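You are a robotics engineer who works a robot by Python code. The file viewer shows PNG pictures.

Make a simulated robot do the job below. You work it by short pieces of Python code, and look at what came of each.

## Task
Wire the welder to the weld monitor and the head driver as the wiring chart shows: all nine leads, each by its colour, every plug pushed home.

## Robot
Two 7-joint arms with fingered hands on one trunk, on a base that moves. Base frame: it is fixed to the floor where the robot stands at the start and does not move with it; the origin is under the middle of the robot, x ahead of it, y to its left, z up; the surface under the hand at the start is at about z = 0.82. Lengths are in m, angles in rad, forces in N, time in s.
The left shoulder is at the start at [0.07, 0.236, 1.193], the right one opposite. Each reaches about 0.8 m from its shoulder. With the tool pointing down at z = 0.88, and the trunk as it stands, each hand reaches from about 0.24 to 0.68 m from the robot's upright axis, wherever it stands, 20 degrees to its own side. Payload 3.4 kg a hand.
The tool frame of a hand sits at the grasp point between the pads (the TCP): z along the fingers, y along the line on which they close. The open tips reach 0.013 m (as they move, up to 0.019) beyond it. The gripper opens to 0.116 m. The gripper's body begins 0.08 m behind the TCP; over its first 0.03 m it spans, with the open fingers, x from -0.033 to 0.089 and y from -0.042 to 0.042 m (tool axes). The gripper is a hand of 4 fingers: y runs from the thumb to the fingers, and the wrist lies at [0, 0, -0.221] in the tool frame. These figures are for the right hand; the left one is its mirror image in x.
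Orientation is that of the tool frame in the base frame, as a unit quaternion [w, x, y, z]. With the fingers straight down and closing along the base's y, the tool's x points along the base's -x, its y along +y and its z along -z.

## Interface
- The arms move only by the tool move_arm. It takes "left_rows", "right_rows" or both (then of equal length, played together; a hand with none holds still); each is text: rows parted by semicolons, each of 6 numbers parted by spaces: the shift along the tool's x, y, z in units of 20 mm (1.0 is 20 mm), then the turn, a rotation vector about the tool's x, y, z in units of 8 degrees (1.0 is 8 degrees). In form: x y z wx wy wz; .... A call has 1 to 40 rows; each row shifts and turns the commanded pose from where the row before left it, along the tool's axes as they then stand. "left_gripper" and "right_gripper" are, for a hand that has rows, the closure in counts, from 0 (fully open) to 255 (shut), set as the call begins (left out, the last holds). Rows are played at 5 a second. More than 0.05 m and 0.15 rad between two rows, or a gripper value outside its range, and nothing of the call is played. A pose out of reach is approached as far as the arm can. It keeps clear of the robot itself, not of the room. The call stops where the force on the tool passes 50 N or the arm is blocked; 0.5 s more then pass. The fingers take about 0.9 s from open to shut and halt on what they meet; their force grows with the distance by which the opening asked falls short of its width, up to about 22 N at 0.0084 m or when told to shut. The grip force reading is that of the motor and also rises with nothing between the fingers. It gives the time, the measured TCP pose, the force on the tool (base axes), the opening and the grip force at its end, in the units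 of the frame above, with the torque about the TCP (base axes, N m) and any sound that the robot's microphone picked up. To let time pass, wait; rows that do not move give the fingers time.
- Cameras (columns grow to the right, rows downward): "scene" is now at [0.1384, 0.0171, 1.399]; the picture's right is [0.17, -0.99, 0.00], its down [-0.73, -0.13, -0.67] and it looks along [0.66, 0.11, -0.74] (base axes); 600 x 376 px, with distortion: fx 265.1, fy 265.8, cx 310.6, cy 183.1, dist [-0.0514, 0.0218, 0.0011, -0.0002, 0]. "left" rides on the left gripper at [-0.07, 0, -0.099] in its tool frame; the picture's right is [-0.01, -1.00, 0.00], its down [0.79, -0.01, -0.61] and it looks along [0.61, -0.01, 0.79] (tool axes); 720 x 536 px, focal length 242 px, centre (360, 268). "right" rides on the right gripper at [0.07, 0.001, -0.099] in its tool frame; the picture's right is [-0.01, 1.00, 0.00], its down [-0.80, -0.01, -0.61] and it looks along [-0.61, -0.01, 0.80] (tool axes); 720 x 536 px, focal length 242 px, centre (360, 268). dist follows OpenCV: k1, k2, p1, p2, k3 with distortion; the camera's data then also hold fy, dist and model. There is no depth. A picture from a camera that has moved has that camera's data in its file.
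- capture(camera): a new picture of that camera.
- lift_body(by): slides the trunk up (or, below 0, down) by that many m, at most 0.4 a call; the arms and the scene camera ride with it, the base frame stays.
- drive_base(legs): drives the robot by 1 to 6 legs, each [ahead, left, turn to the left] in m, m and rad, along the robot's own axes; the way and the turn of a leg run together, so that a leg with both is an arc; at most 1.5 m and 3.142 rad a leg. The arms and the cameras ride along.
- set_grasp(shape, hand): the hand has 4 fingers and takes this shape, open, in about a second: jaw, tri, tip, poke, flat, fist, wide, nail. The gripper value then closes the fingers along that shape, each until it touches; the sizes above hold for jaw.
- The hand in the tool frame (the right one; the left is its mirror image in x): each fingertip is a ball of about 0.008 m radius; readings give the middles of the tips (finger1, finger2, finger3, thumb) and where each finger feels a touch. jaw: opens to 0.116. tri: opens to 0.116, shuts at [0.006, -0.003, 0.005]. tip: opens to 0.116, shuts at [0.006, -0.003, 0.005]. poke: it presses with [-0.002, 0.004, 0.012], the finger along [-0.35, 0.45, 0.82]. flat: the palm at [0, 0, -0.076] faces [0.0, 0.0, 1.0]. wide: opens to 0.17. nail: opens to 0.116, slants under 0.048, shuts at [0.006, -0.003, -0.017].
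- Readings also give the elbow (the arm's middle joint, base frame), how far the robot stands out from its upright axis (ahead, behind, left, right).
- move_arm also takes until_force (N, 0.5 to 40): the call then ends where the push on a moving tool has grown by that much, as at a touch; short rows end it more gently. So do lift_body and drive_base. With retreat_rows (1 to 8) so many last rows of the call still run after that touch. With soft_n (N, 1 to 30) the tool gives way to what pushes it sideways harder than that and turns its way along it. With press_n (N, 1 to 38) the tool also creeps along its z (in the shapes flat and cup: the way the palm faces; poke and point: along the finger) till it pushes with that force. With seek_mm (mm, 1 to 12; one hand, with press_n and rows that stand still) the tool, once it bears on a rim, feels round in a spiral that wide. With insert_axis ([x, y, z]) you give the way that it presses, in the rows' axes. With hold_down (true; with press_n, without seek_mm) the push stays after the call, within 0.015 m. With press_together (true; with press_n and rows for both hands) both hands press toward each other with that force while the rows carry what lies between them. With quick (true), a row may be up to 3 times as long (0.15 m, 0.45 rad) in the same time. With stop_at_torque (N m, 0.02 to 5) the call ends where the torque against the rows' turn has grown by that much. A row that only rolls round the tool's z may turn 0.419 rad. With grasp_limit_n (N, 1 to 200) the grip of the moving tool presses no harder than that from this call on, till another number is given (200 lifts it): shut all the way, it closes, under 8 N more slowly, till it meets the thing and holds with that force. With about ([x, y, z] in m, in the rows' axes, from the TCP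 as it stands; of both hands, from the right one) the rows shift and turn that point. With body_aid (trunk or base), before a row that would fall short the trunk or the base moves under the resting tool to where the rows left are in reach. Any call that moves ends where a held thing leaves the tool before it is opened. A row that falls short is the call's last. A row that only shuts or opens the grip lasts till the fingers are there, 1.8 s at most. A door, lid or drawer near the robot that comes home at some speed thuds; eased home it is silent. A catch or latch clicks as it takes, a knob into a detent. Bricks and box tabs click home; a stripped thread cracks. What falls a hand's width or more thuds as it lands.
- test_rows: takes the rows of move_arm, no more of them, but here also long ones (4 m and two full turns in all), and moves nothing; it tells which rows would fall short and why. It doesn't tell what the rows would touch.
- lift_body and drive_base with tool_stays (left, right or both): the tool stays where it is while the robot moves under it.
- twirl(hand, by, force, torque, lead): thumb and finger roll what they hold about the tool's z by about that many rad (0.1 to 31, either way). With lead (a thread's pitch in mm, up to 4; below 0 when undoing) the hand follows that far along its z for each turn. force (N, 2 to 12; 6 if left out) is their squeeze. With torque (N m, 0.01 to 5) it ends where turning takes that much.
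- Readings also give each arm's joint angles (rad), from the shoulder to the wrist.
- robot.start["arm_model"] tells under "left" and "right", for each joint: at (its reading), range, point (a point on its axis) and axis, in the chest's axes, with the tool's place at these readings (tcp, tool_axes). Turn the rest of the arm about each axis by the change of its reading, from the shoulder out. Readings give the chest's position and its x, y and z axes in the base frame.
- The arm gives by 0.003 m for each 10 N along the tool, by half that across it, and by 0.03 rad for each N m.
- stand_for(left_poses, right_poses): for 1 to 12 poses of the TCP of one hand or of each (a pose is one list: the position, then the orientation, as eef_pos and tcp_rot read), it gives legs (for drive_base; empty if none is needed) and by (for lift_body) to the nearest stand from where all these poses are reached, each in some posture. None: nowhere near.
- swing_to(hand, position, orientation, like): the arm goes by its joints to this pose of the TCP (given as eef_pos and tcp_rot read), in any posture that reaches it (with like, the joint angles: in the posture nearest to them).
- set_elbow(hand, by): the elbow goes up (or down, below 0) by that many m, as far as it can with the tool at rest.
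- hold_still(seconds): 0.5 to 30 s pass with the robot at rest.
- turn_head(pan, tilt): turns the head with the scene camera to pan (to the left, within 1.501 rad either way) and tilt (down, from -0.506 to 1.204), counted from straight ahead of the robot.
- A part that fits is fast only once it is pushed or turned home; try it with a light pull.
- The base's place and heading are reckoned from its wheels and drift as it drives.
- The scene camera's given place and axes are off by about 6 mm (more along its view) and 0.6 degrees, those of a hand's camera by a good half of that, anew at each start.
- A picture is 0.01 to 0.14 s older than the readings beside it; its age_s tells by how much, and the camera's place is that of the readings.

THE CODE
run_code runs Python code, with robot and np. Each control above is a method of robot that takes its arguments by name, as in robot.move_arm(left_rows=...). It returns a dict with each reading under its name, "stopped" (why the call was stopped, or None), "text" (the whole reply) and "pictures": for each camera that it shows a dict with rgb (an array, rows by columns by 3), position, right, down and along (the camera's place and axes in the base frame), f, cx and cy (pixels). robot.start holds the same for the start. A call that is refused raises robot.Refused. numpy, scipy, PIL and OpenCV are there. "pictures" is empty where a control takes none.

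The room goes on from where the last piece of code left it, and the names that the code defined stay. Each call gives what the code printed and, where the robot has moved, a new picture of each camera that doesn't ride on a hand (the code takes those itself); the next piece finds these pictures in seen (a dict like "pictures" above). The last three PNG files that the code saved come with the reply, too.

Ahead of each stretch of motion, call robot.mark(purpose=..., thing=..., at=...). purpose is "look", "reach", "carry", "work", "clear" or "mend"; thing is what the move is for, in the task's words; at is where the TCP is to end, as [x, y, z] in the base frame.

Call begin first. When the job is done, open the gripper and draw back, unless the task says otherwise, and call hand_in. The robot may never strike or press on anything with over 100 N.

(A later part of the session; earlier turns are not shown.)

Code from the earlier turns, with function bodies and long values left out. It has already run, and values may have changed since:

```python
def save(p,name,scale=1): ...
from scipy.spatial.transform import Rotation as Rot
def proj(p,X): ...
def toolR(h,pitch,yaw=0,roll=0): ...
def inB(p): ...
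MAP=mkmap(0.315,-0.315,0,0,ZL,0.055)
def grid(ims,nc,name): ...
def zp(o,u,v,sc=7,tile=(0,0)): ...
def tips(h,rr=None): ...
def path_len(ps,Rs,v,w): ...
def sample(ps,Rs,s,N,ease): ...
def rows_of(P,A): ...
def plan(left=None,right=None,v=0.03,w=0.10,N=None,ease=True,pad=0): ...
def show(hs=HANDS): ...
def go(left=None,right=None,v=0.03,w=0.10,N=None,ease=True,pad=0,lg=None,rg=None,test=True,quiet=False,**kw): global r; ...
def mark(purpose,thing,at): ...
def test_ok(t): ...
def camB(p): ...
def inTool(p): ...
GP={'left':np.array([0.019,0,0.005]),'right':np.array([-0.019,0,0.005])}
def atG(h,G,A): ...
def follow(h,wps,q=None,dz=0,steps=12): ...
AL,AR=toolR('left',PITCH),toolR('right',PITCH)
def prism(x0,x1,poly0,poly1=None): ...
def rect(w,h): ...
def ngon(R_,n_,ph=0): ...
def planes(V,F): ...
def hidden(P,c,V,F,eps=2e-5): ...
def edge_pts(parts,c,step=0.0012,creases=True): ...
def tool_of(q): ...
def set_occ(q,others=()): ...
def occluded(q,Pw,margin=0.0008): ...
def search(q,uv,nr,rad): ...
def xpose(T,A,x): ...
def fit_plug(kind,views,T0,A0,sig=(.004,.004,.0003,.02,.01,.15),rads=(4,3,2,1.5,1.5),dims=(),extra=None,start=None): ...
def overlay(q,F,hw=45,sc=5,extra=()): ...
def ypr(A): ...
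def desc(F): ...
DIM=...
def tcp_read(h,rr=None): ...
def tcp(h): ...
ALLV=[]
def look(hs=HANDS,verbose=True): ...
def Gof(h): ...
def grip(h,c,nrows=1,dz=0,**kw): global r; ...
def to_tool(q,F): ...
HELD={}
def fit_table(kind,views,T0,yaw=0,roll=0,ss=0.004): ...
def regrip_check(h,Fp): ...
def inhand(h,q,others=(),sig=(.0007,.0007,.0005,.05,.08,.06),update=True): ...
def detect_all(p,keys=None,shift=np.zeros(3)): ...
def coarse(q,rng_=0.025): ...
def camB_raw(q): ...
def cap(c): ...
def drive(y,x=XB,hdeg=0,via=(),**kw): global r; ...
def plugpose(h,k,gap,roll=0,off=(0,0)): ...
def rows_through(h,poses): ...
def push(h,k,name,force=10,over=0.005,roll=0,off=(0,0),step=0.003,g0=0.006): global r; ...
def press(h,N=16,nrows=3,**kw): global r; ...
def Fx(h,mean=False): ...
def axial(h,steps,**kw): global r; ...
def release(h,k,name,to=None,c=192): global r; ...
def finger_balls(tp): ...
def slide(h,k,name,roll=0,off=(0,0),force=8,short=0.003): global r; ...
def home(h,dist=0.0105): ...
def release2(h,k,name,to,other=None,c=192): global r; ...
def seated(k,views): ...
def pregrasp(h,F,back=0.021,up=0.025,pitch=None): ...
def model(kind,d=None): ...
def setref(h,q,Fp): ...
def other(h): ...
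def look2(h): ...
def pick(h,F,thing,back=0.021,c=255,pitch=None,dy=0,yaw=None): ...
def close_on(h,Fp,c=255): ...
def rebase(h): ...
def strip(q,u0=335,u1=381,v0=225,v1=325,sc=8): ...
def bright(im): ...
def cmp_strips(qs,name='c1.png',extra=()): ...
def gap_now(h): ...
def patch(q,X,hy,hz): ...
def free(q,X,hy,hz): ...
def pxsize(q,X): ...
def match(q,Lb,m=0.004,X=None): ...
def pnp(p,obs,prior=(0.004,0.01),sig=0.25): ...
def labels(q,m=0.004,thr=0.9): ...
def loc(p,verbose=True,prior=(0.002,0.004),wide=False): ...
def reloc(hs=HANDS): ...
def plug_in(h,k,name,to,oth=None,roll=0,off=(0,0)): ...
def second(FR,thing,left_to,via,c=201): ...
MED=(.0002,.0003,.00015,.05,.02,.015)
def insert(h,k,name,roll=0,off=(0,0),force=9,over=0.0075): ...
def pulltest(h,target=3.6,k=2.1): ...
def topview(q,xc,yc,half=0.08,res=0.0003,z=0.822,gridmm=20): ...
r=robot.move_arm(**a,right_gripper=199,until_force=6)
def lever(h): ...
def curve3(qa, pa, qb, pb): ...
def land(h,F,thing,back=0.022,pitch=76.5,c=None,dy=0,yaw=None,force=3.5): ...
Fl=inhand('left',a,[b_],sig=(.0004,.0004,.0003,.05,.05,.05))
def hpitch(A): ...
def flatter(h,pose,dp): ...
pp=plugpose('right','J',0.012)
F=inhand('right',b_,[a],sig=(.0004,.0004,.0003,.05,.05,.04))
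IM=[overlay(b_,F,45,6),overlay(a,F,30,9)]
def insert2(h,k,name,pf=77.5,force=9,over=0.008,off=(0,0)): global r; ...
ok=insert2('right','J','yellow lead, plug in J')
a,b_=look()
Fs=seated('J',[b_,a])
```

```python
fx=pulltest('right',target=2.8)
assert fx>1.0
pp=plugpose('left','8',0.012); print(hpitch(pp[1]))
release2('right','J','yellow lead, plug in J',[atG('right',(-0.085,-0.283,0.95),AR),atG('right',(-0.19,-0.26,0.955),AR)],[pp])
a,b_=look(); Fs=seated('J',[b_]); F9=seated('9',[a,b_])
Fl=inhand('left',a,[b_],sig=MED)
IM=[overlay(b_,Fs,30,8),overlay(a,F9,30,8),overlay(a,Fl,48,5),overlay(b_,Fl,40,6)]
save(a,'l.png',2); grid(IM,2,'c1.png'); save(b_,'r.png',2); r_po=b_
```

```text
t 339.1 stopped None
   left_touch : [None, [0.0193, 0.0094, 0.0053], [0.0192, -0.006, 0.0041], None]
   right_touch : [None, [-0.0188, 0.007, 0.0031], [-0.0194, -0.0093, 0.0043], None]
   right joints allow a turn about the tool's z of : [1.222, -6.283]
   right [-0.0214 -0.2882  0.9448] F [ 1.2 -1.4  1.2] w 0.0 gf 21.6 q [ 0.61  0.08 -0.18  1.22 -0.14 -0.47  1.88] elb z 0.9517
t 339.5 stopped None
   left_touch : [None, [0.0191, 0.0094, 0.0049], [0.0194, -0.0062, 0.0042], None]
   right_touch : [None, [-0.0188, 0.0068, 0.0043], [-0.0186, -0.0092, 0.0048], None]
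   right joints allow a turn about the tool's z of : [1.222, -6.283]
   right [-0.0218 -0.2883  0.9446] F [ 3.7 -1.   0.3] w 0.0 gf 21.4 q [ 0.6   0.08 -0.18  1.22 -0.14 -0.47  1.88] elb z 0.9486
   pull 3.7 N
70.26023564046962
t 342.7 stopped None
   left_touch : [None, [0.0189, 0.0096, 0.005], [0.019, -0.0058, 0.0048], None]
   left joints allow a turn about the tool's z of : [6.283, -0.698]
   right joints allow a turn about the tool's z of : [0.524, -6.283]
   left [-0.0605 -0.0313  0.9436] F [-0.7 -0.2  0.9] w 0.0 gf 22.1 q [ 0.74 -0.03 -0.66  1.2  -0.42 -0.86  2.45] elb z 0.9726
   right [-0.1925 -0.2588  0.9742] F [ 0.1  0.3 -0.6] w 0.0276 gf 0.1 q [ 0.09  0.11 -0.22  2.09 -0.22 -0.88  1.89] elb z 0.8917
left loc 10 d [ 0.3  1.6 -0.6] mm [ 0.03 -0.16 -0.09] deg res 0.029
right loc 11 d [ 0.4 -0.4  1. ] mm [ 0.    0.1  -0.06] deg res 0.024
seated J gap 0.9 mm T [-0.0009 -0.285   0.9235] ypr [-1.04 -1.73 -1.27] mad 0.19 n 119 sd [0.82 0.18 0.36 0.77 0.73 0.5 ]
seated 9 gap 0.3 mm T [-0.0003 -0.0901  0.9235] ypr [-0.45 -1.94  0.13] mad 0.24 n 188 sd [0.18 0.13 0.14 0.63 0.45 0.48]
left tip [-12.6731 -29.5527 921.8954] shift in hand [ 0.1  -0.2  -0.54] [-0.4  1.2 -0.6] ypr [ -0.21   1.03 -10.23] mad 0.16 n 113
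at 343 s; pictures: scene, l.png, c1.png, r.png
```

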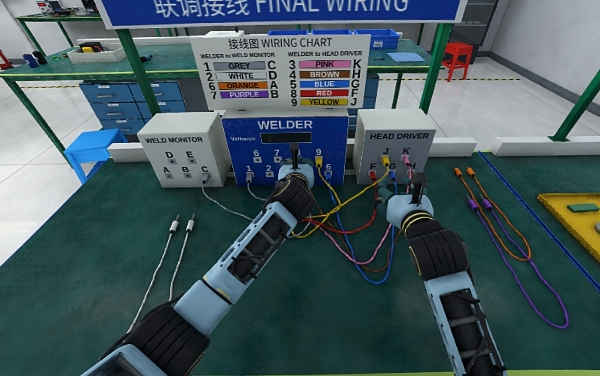

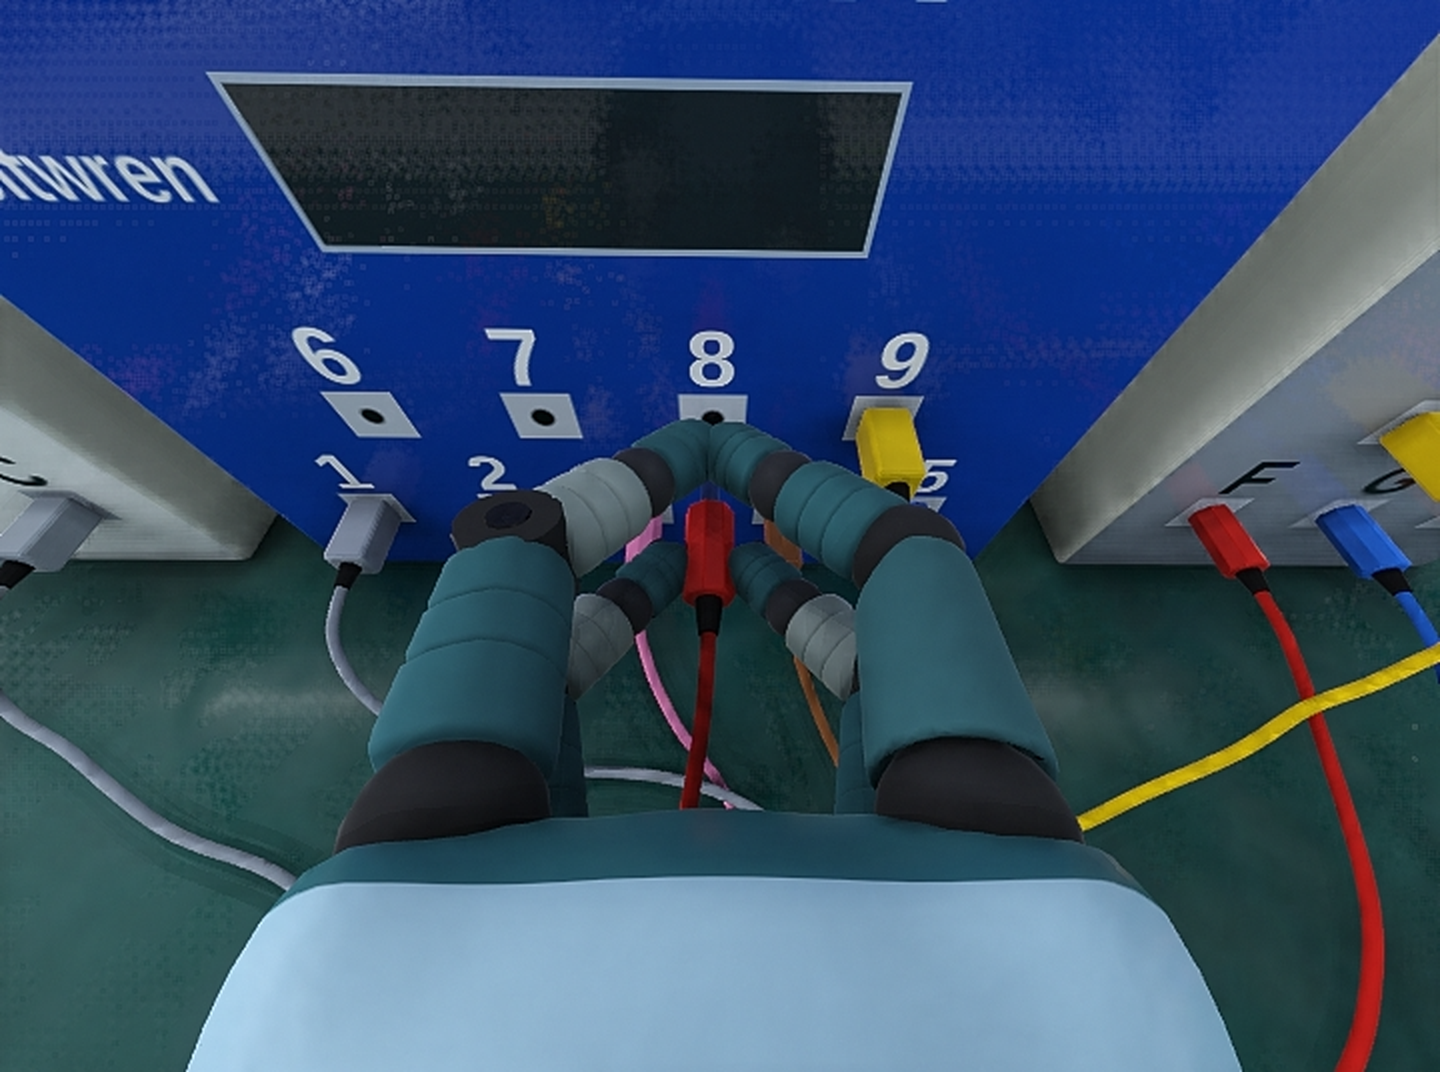

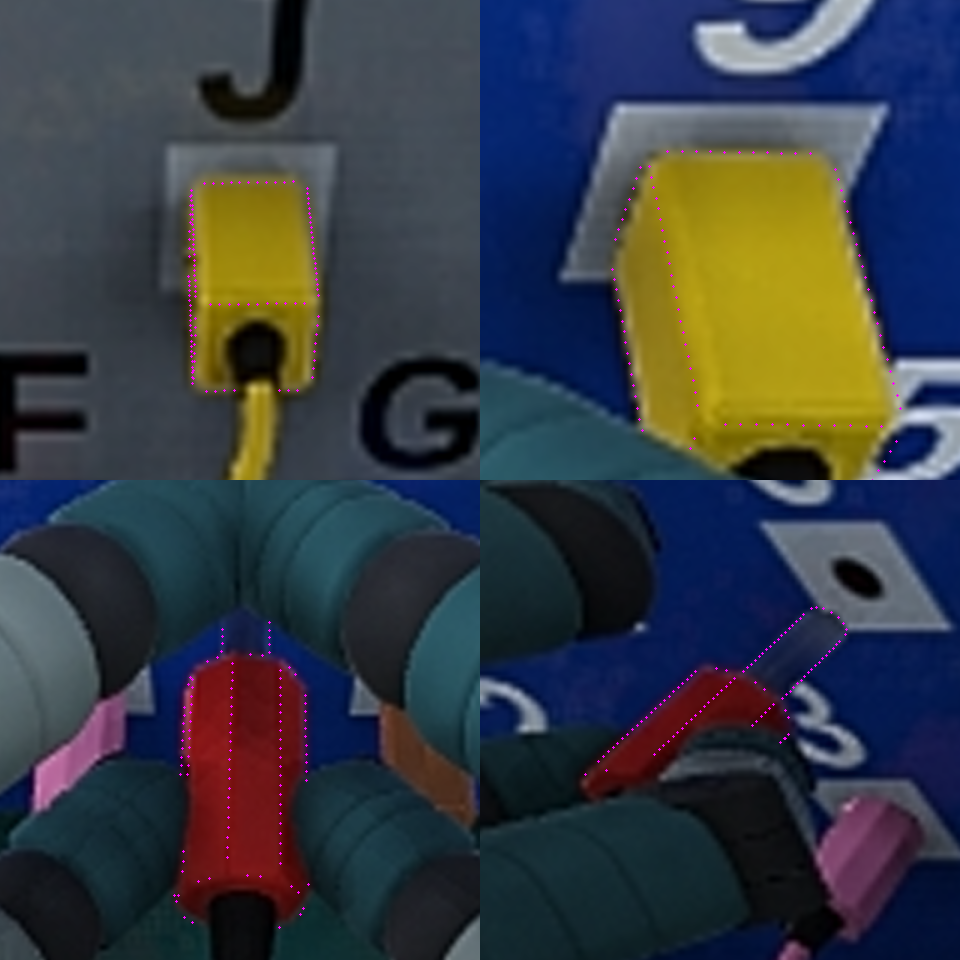

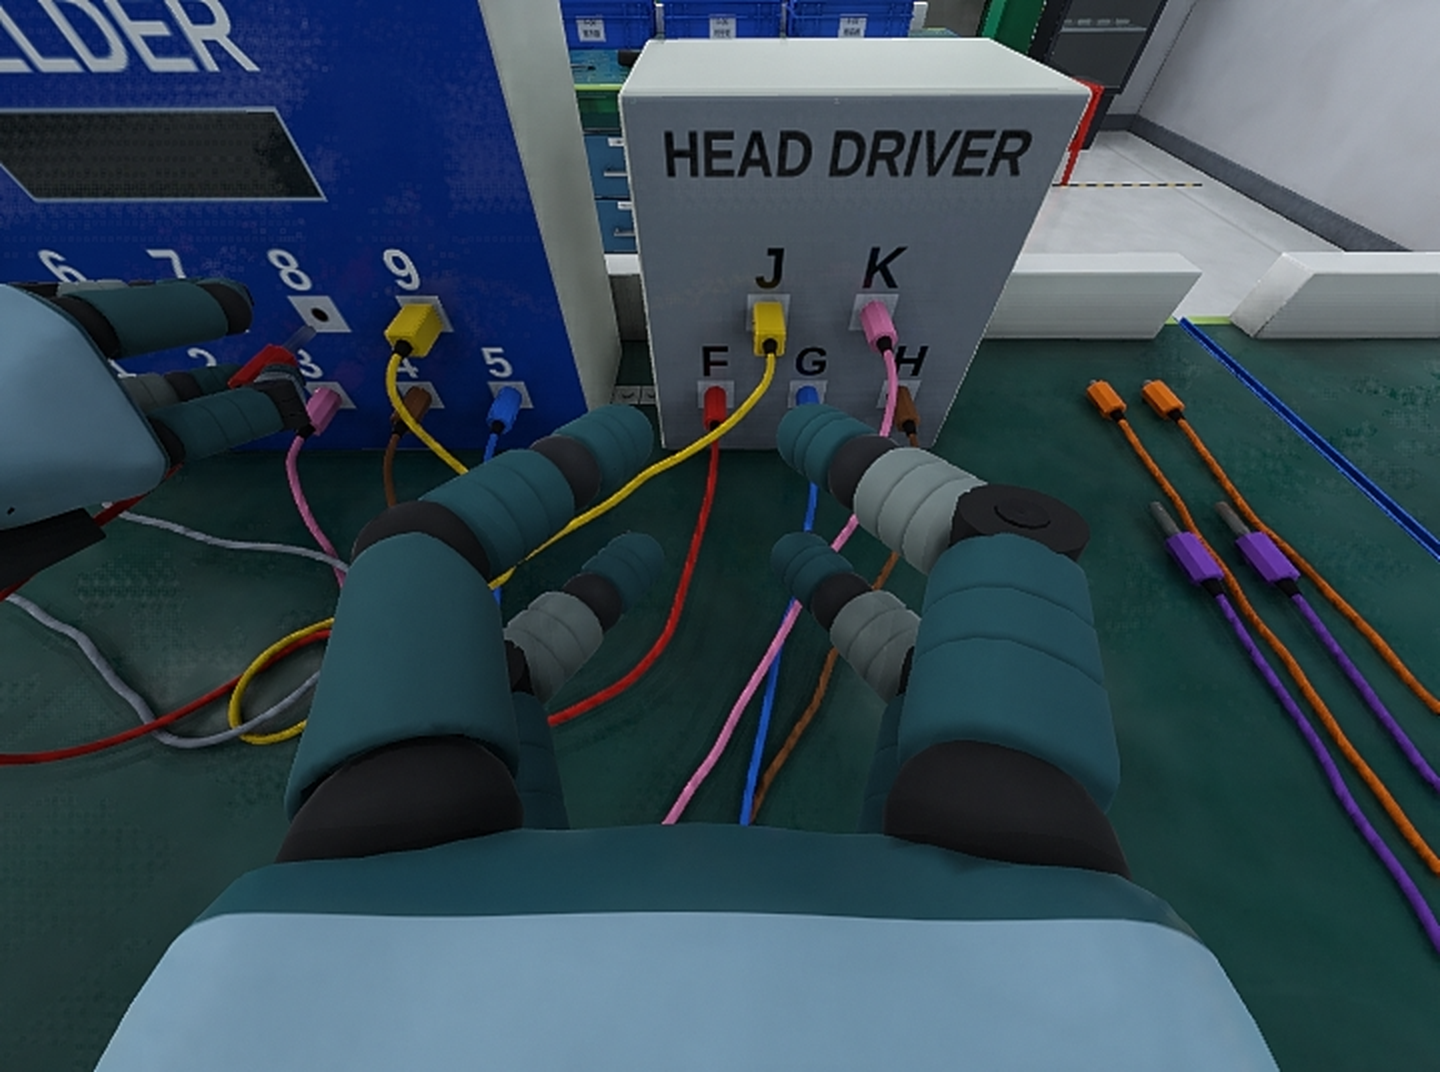

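```python
ok=insert2('left','8','red lead, plug in 8'); print(ok)
a,b_=look(); Fs=seated('8',[a,b_]); print(hpitch(tcp('left')[1]))
IM=[overlay(a,Fs,30,8),overlay(b_,Fs,24,10)]
def views_of(X,n=4,mx=0.45):
    out=[]
    for q in ALLV[::-1]:
        uv=proj(q,np.array(X))[0]; d=np.array(X)-q['position']
        if 25<uv[0]<695 and 25<uv[1]<400 and np.linalg.norm(d)<mx and not occluded(q,np.array([X,np.array(X)+[-.03,0,0]]),0.003).any() and all(np.linalg.norm(q['position']-o['position'])>0.03 for o in out): out.append(q)
        if len(out)>=n: break
    return out
vs=views_of([-0.145,0.261,0.827]); print([(v['cam'],v['clock']) for v in vs])
WR=fit_table('jack',vs,(-0.145,0.261),0); print(desc(WR))
vs2=views_of([-0.145,0.305,0.827]); WL=fit_table('jack',vs2,(-0.145,0.305),0); print(desc(WL))
IM+=[overlay(vs[0],WR,40,6),overlay(vs2[0],WL,40,6)]
grid(IM,2,'c1.png')
```

```text
t 344.7 stopped None
   left_touch : [None, [0.019, 0.0095, 0.0044], [0.0191, -0.0055, 0.0043], None]
   left joints allow a turn about the tool's z of : [6.283, -0.698]
   left [-0.0347 -0.0339  0.9432] F [-2.4  0.8  0. ] w 0.0 gf 21.6 q [ 0.81 -0.07 -0.65  1.02 -0.5  -0.74  2.52] elb z 0.989
   depth 14.1 mm
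t 346.6 stopped None
   left_touch : [None, [0.0192, 0.0095, 0.0051], [0.0175, -0.0059, 0.0038], None]
   left joints allow a turn about the tool's z of : [6.283, -0.349]
   heard : snap
   left [-0.0205 -0.0332  0.9438] F [-21.5   1.4  -2.8] w 0.0 gf 22.1 q [ 0.86 -0.12 -0.64  0.84 -0.68 -0.62  2.71] elb z 1.0012
   F [-21.5   1.4  -2.8] lever z mm -10.6
True
left loc 6 d [ 0.7  1.  -0.4] mm [ 0.09 -0.1   0.03] deg res 0.069
right loc 9 d [ 0.3  0.1 -0.8] mm [-0.05  0.05  0.09] deg res 0.023
seated 8 gap -0.1 mm T [ 0.0001 -0.0301  0.9233] ypr [-0.19  0.15 -8.47] mad 0.21 n 84 sd [0.26 0.13 0.21 1.73 0.57 0.52]
77.45196258109941
[('left', 337.9), ('right', 326.1), ('right', 320.5), ('right', 317.9)]
T [-0.1499  0.2664  0.8264] ypr [ 4.51 -0.07  0.5 ] mad 0.17 n 711 sd [0.1  0.17 0.09 0.51 0.19 0.38]
T [-0.1459  0.311   0.8264] ypr [4.92 0.06 0.25] mad 0.22 n 523 sd [0.26 0.26 0.12 0.61 0.21 0.53]
at 347 s; pictures: scene, c1.png
```

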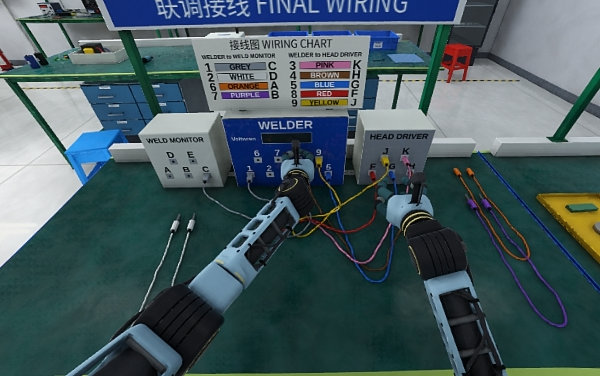

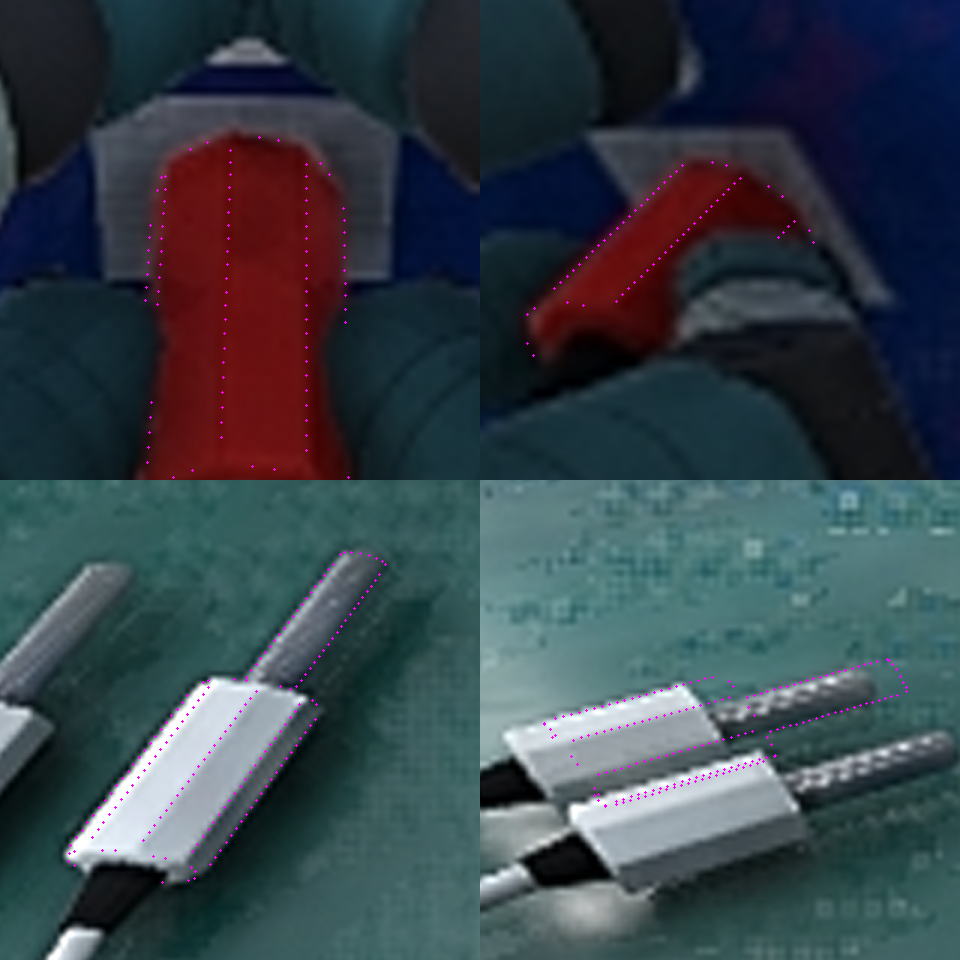

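```python
pg=pregrasp('left',WR,0.0225,0.028,76.5)
to=[atG('left',(-0.09,-0.028,0.95),AL),atG('left',(-0.17,0.10,0.935),AL),atG('left',(-0.183,0.24,0.885),pg[1]),pg]
follow('left',to+[atG('left',WR['T']-WR['A'][:,0]*0.0225,pg[1])])
fx=pulltest('left',target=3.0)
assert fx>1.0
release2('left','8','red lead, plug in 8',to,c=196)
a,b_=look(); F8=seated('8',[b_])
WR=fit_table('jack',[a],WR['T'],ypr(WR['A'])[0]); print(desc(WR))
save(a,'l.png',2); grid([overlay(a,WR,48,5),overlay(b_,F8,30,8)],2,'c1.png')
```

```text
left [ 0.65  0.02 -0.66  1.37 -0.48 -0.88  2.46] 0.0 elbow [-0.542  0.15   0.958] wrist [-0.304 -0.028  1.027]
left [ 0.31  0.44 -0.52  1.92 -0.28 -0.89  2.39] 0.0 elbow [-0.625  0.265  0.927] wrist [-0.384  0.1    1.012]
left [ 0.06  0.66 -0.28  1.86 -0.27 -0.59  2.53] 0.0 elbow [-0.685  0.324  0.943] wrist [-0.398  0.223  0.956]
left [ 0.05  0.64 -0.25  1.73 -0.31 -0.46  2.56] 0.0 elbow [-0.688  0.321  0.94 ] wrist [-0.392  0.247  0.926]
left [ 0.05  0.57 -0.24  1.63 -0.39 -0.38  2.57] 0.0 elbow [-0.685  0.304  0.929] wrist [-0.387  0.248  0.898]
t 347.8 stopped None
   left_touch : [None, [0.0186, 0.0089, 0.0053], [0.0188, -0.0058, 0.0038], None]
   left joints allow a turn about the tool's z of : [6.283, -0.524]
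   left [-0.0221 -0.0334  0.9446] F [ 4.  -0.2 -0.7] w 0.0 gf 21.9 q [ 0.83 -0.1  -0.64  0.92 -0.67 -0.64  2.68] elb z 0.9911
   pull 4.0 N
t 353.9 stopped None
   left joints allow a turn about the tool's z of : [6.283, -2.094]
   left [-0.1813  0.2648  0.8729] F [-0.1 -0.7 -0.2] w 0.0264 gf 0.1 q [-0.01  0.63 -0.21  1.79 -0.32 -0.47  2.54] elb z 0.9326
   right [-0.1927 -0.2567  0.9746] F [-0.5 -0.3  0.6] w 0.0276 gf 0.1 q [ 0.09  0.11 -0.22  2.09 -0.22 -0.88  1.88] elb z 0.8884
left loc 13 d [-0.1  0.5  0.3] mm [-0.03  0.01 -0.  ] deg res 0.03
right loc 16 d [ 0.7  0.5 -0.7] mm [0.03 0.01 0.  ] deg res 0.029
seated 8 gap -0.1 mm T [ 0.0001 -0.03    0.9236] ypr [-0.29  0.31 -9.09] mad 0.12 n 62 sd [0.55 0.35 0.27 3.01 0.62 0.94]
T [-0.1503  0.2663  0.8267] ypr [ 3.65 -0.02 -0.11] mad 0.19 n 172 sd [0.26 0.05 0.2  0.81 0.21 0.17]
at 354 s; pictures: scene, l.png, c1.png
```

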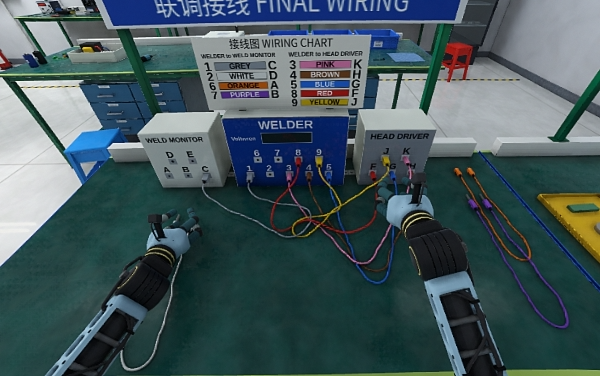

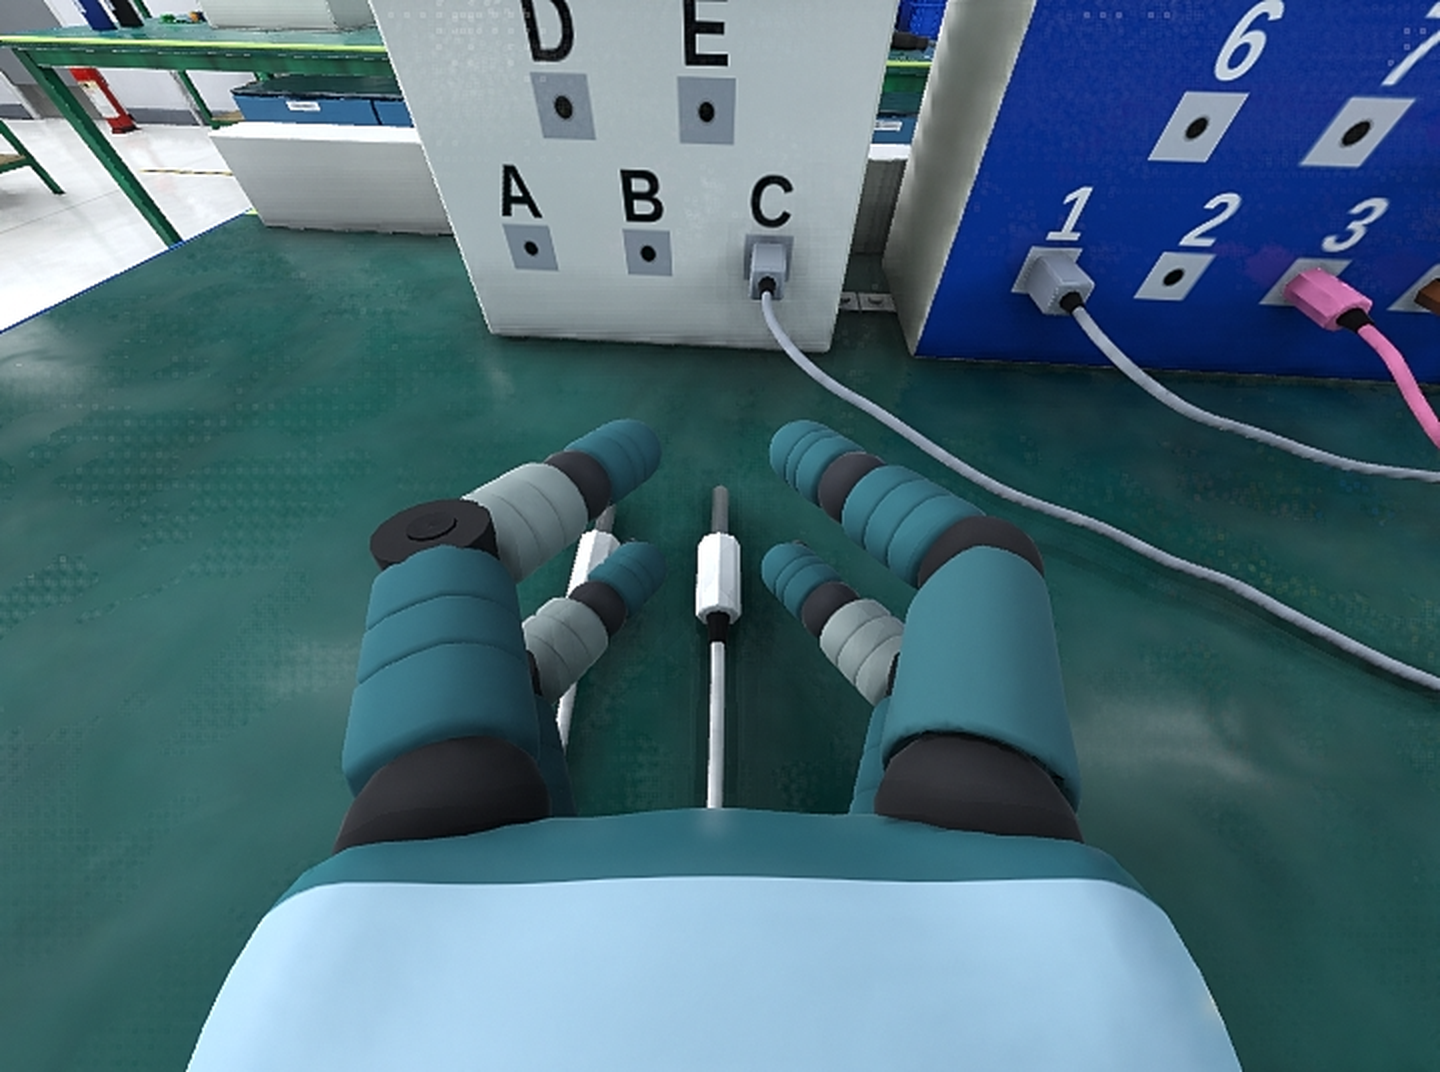

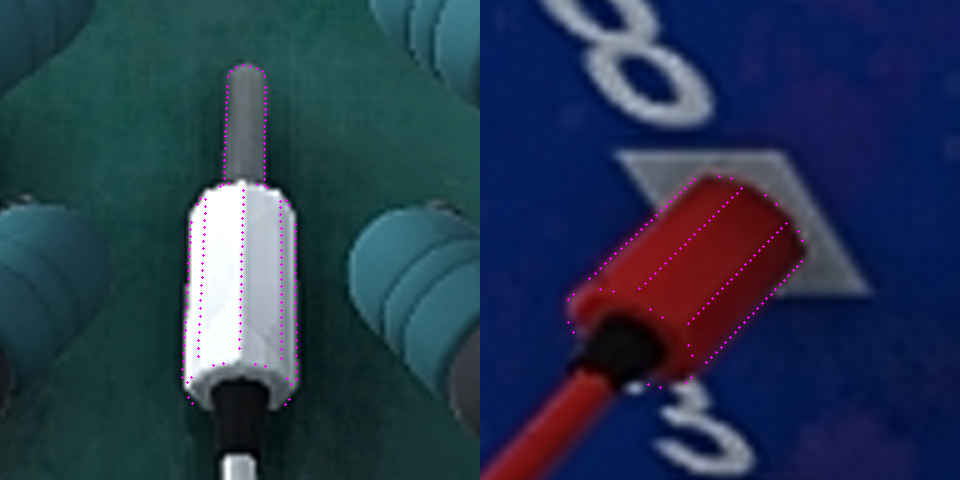

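```python
q,Fp,d=land('left',WR,'white lead, first plug',back=0.022,pitch=76.5,c=205)
if abs(d[0]+0.022)<0.003 and abs(d[1])<0.003 and d[2]<0.0015:
    q,o,Fq=close_on('left',Fp)
    IM=[overlay(q,Fq,48,5)]
    G0=Gof('left'); A0=tcp('left')[1]; pp=plugpose('left','2',0.012)
    mark("carry","white lead to socket 2",pp[0])
    go([atG('left',G0+[0,-0.003,0.035],A0),atG('left',(-0.15,0.17,0.90),AL),atG('left',(-0.10,0.075,0.885),pp[1]),pp],v=0.022)
    a,b_=look(); F=inhand('left',a,[b_],sig=MED)
    IM+=[overlay(a,F,48,5),overlay(b_,F,30,8)]; save(a,'l.png',2); grid(IM,3,'c1.png')
else:
    save(q,'l.png',2)
```

```text
t 355.6 stopped None
   left joints allow a turn about the tool's z of : [6.283, -2.269]
   left [-0.1729  0.2647  0.8466] F [0.6 0.5 0.2] w 0.0217 gf 0.1 q [ 0.02  0.58 -0.22  1.69 -0.35 -0.39  2.52] elb z 0.9254
grip point in plug frame [-21.7664   0.0464   0.9087] 8 T [-0.1503  0.2663  0.8267] ypr [ 4.07 -0.04 -0.22] mad 0.19 n 160 sd [0.26 0.05 0.19 0.71 0.21 0.17]
t 357.4 stopped None
   left_mean force : [0.17, 0.2, 0.33]
   left_touch : [None, [0.019, 0.0071, 0.0052], [0.0184, -0.0073, 0.004], None]
   right_mean force : [0.2, 0.25, 0.14]
   left joints allow a turn about the tool's z of : [6.283, -2.269]
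   left [-0.1729  0.2648  0.8464] F [ 0.8 -0.5 -0.2] w 0.0008 gf 22.3 q [ 0.02  0.58 -0.22  1.69 -0.35 -0.39  2.52] elb z 0.9254
   tips [[-0.0193, 0.0066, 0.0042], [0.0187, 0.0123, 0.0051], [0.0196, -0.0131, 0.0041], [-0.0192, -0.0025, 0.0023]]
ref T [-0.1509  0.2667  0.8267] ypr [ 3.88 -0.03 -5.2 ] mad 0.18 n 97 sd [0.38 0.09 0.29 1.2  0.62 0.4 ]
in tool [14.5693  0.3494 25.713 ]
t 361.1 stopped None
   left_touch : [None, [0.0187, 0.0058, 0.0049], [0.0175, -0.0078, 0.0036], None]
   left joints allow a turn about the tool's z of : [6.283, -1.047]
   left [-0.0618  0.0592  0.8907] F [0.5 0.6 0.4] w 0.0008 gf 22.0 q [ 0.54  0.12 -0.53  1.26 -0.56 -0.57  2.52] elb z 0.9367
left loc 9 d [-0.2  1.3  0.3] mm [ 0.   -0.02 -0.03] deg res 0.034
right loc 16 d [ 0.6 -0.3 -0.7] mm [ 0.01 -0.01 -0.02] deg res 0.026
left tip [-11.8482  59.7969 870.2041] shift in hand [ 0.01 -0.1   0.08] [-0.7 -0.4  0. ] ypr [ 0.11 -0.67 -5.83] mad 0.22 n 191
at 361 s; pictures: scene, l.png, c1.png
```

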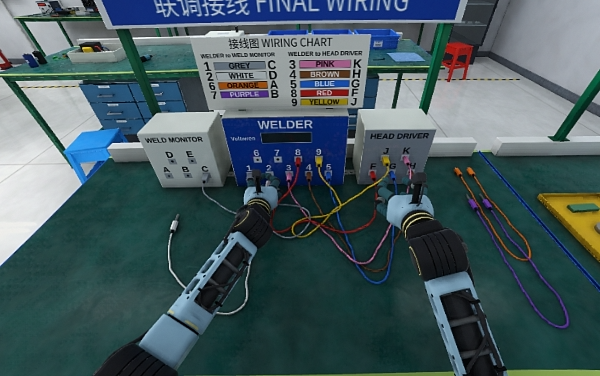

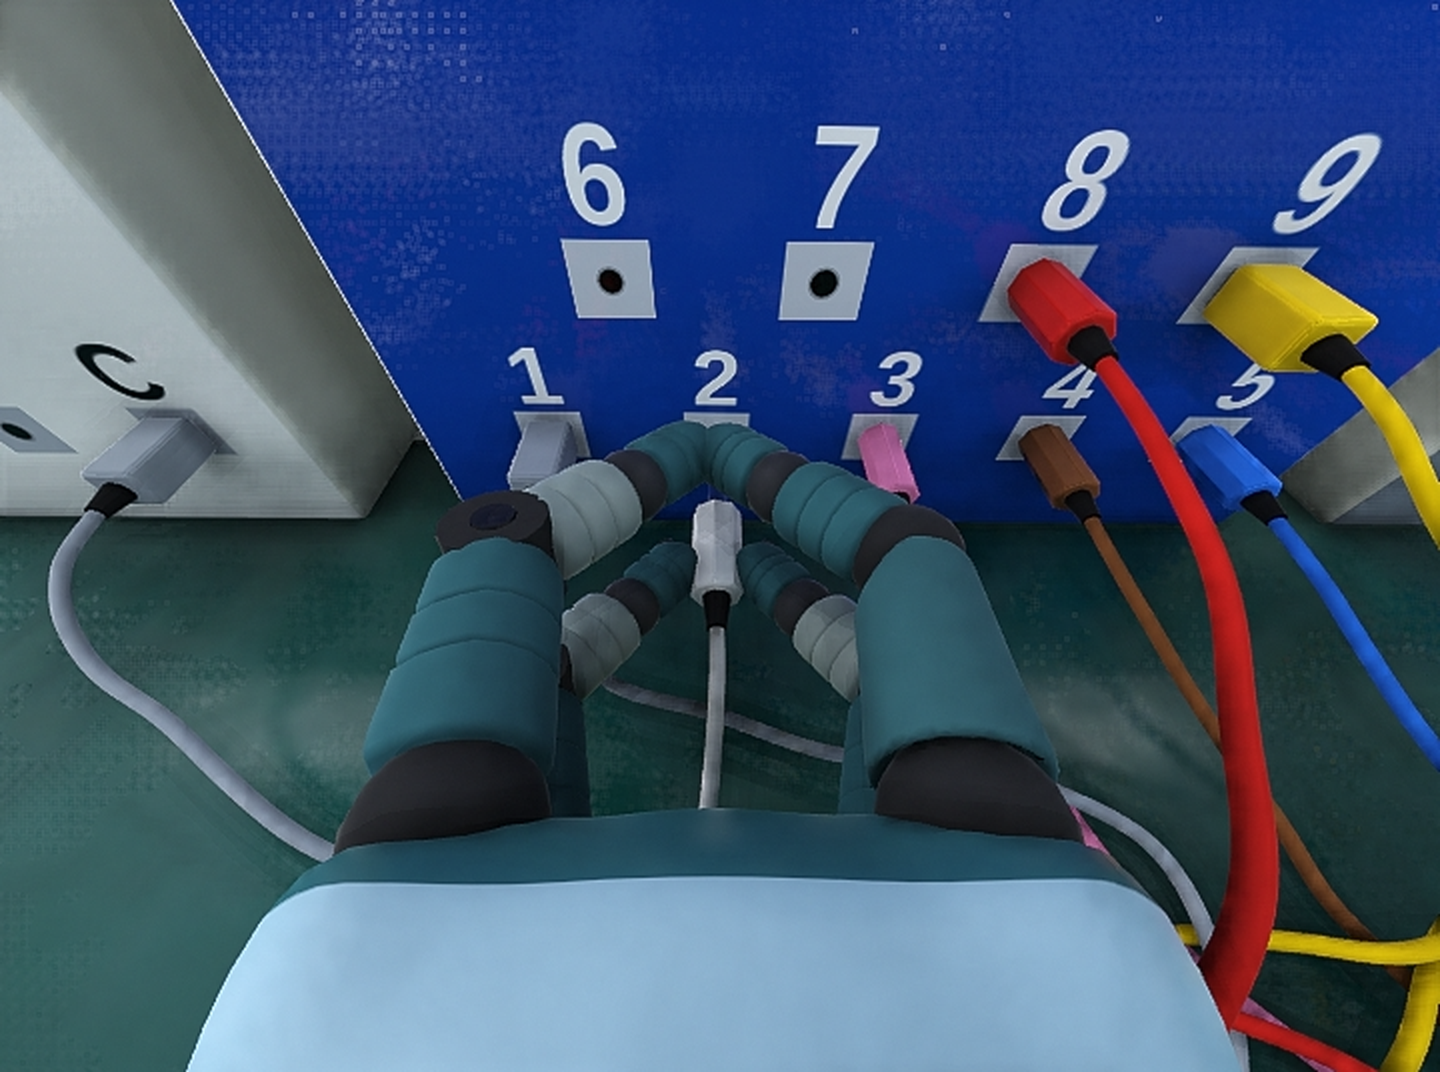

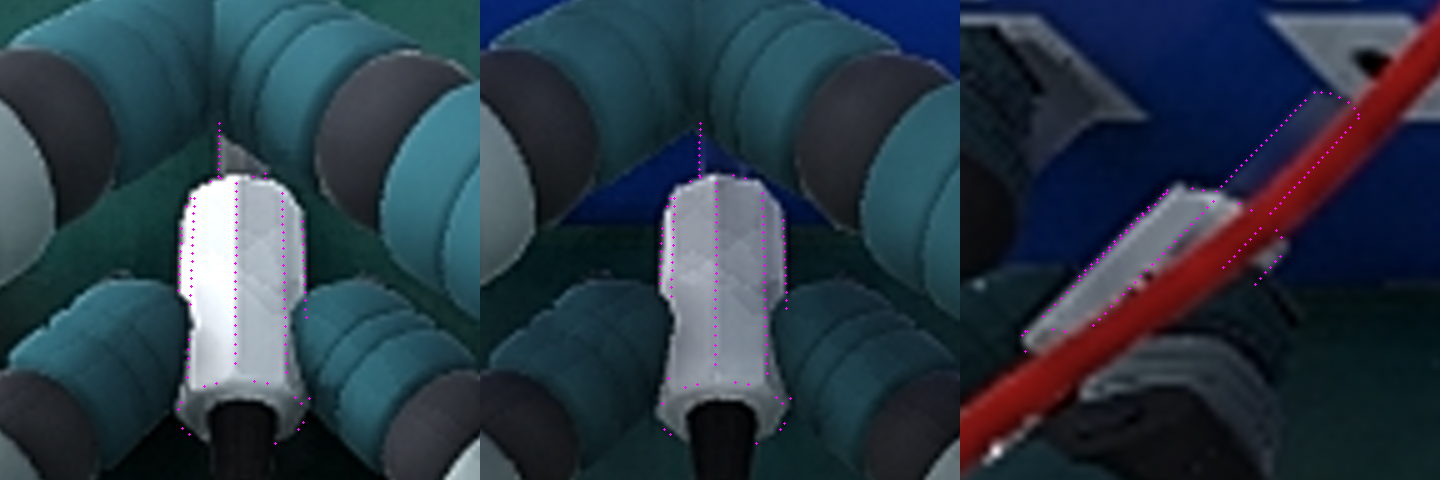

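```python
ok=insert2('left','2','white lead, plug in 2'); print(ok)
a,b_=look(); Fs=seated('2',[a]); print(hpitch(tcp('left')[1]))
IM=[overlay(a,Fs,30,8),overlay(b_,Fs,24,10)]
if ok and Fs['T'][0]>-0.001:
    fx=pulltest('left',target=3.2)
    if fx>1.0:
        WL=dict(WR); WL['T']=WR['T']+[-0.003,0.045,0]
        to=[atG('left',(-0.09,0.062,0.895),AL),atG('left',(-0.175,0.18,0.905),AL),atG('left',(-0.19,0.295,0.875),toolR('left',76.5,2))]
        release2('left','2','white lead, plug in 2',to,c=196)
        a,b_=look(); F2=seated('2',[a,b_]); IM+=[overlay(a,F2,24,10),overlay(b_,F2,24,10)]
save(a,'l.png',2); grid(IM,2,'c1.png')
```

```text
t 363.0 stopped None
   left_touch : [None, [0.0193, 0.0066, 0.0047], [0.0184, -0.0081, 0.0042], None]
   left joints allow a turn about the tool's z of : [6.283, -1.047]
   left [-0.0403  0.0587  0.8885] F [-6.   1.   0.6] w 0.0008 gf 22.2 q [ 0.62  0.08 -0.51  1.1  -0.57 -0.5   2.53] elb z 0.9505
   depth 9.5 mm
t 364.9 stopped None
   left_touch : [None, [0.0187, 0.007, 0.004], [0.0186, -0.0075, 0.0038], None]
   left joints allow a turn about the tool's z of : [6.283, -1.047]
   heard : snap
   left [-0.0211  0.0586  0.8887] F [-16.6   2.5   2.8] w 0.001 gf 22.1 q [ 0.7   0.   -0.44  0.92 -0.71 -0.4   2.6 ] elb z 0.9681
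   F [-16.6   2.5   2.8] lever z mm -20.5
True
left loc 5 d [ 1.3  0.3 -0.3] mm [ 0.02 -0.06 -0.08] deg res 0.041
right loc 14 d [ 0.2 -0.8  0. ] mm [ 0.08 -0.   -0.02] deg res 0.026
seated 2 gap -0.0 mm T [0.     0.0599 0.8685] ypr [ 0.12 -0.51 -5.69] mad 0.45 n 59 sd [0.47 0.13 0.38 1.87 0.98 0.62]
77.5783292025091
t 366.0 stopped None
   left_touch : [None, [0.0192, 0.0072, 0.0051], [0.0189, -0.0086, 0.0041], None]
   left joints allow a turn about the tool's z of : [6.283, -1.047]
   left [-0.0228  0.059   0.8885] F [4.6 1.1 2.6] w 0.0009 gf 22.0 q [ 0.66  0.02 -0.44  0.98 -0.71 -0.41  2.59] elb z 0.9592
   pull 4.6 N
t 371.4 stopped None
   left joints allow a turn about the tool's z of : [6.283, -2.269]
   left [-0.1933  0.2954  0.8945] F [ 0.3 -0.2  0. ] w 0.0264 gf 0.1 q [-0.09  0.76 -0.11  1.85 -0.08 -0.41  2.42] elb z 0.9582
   right [-0.1937 -0.257   0.9743] F [-0.   0.2  0.6] w 0.0276 gf 0.0 q [ 0.09  0.11 -0.22  2.09 -0.22 -0.88  1.88] elb z 0.8903
left loc 15 d [ 0.7 -0.5  0.5] mm [-0.04  0.01  0.  ] deg res 0.032
right loc 16 d [ 1.6 -0.3  0.8] mm [-0.05  0.03 -0.01] deg res 0.031
seated 2 gap -0.5 mm T [0.0005 0.0599 0.8683] ypr [ 0.22 -0.2  -6.05] mad 0.23 n 238 sd [0.34 0.18 0.12 0.93 0.37 0.55]
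at 371 s; pictures: scene, l.png, c1.png
```

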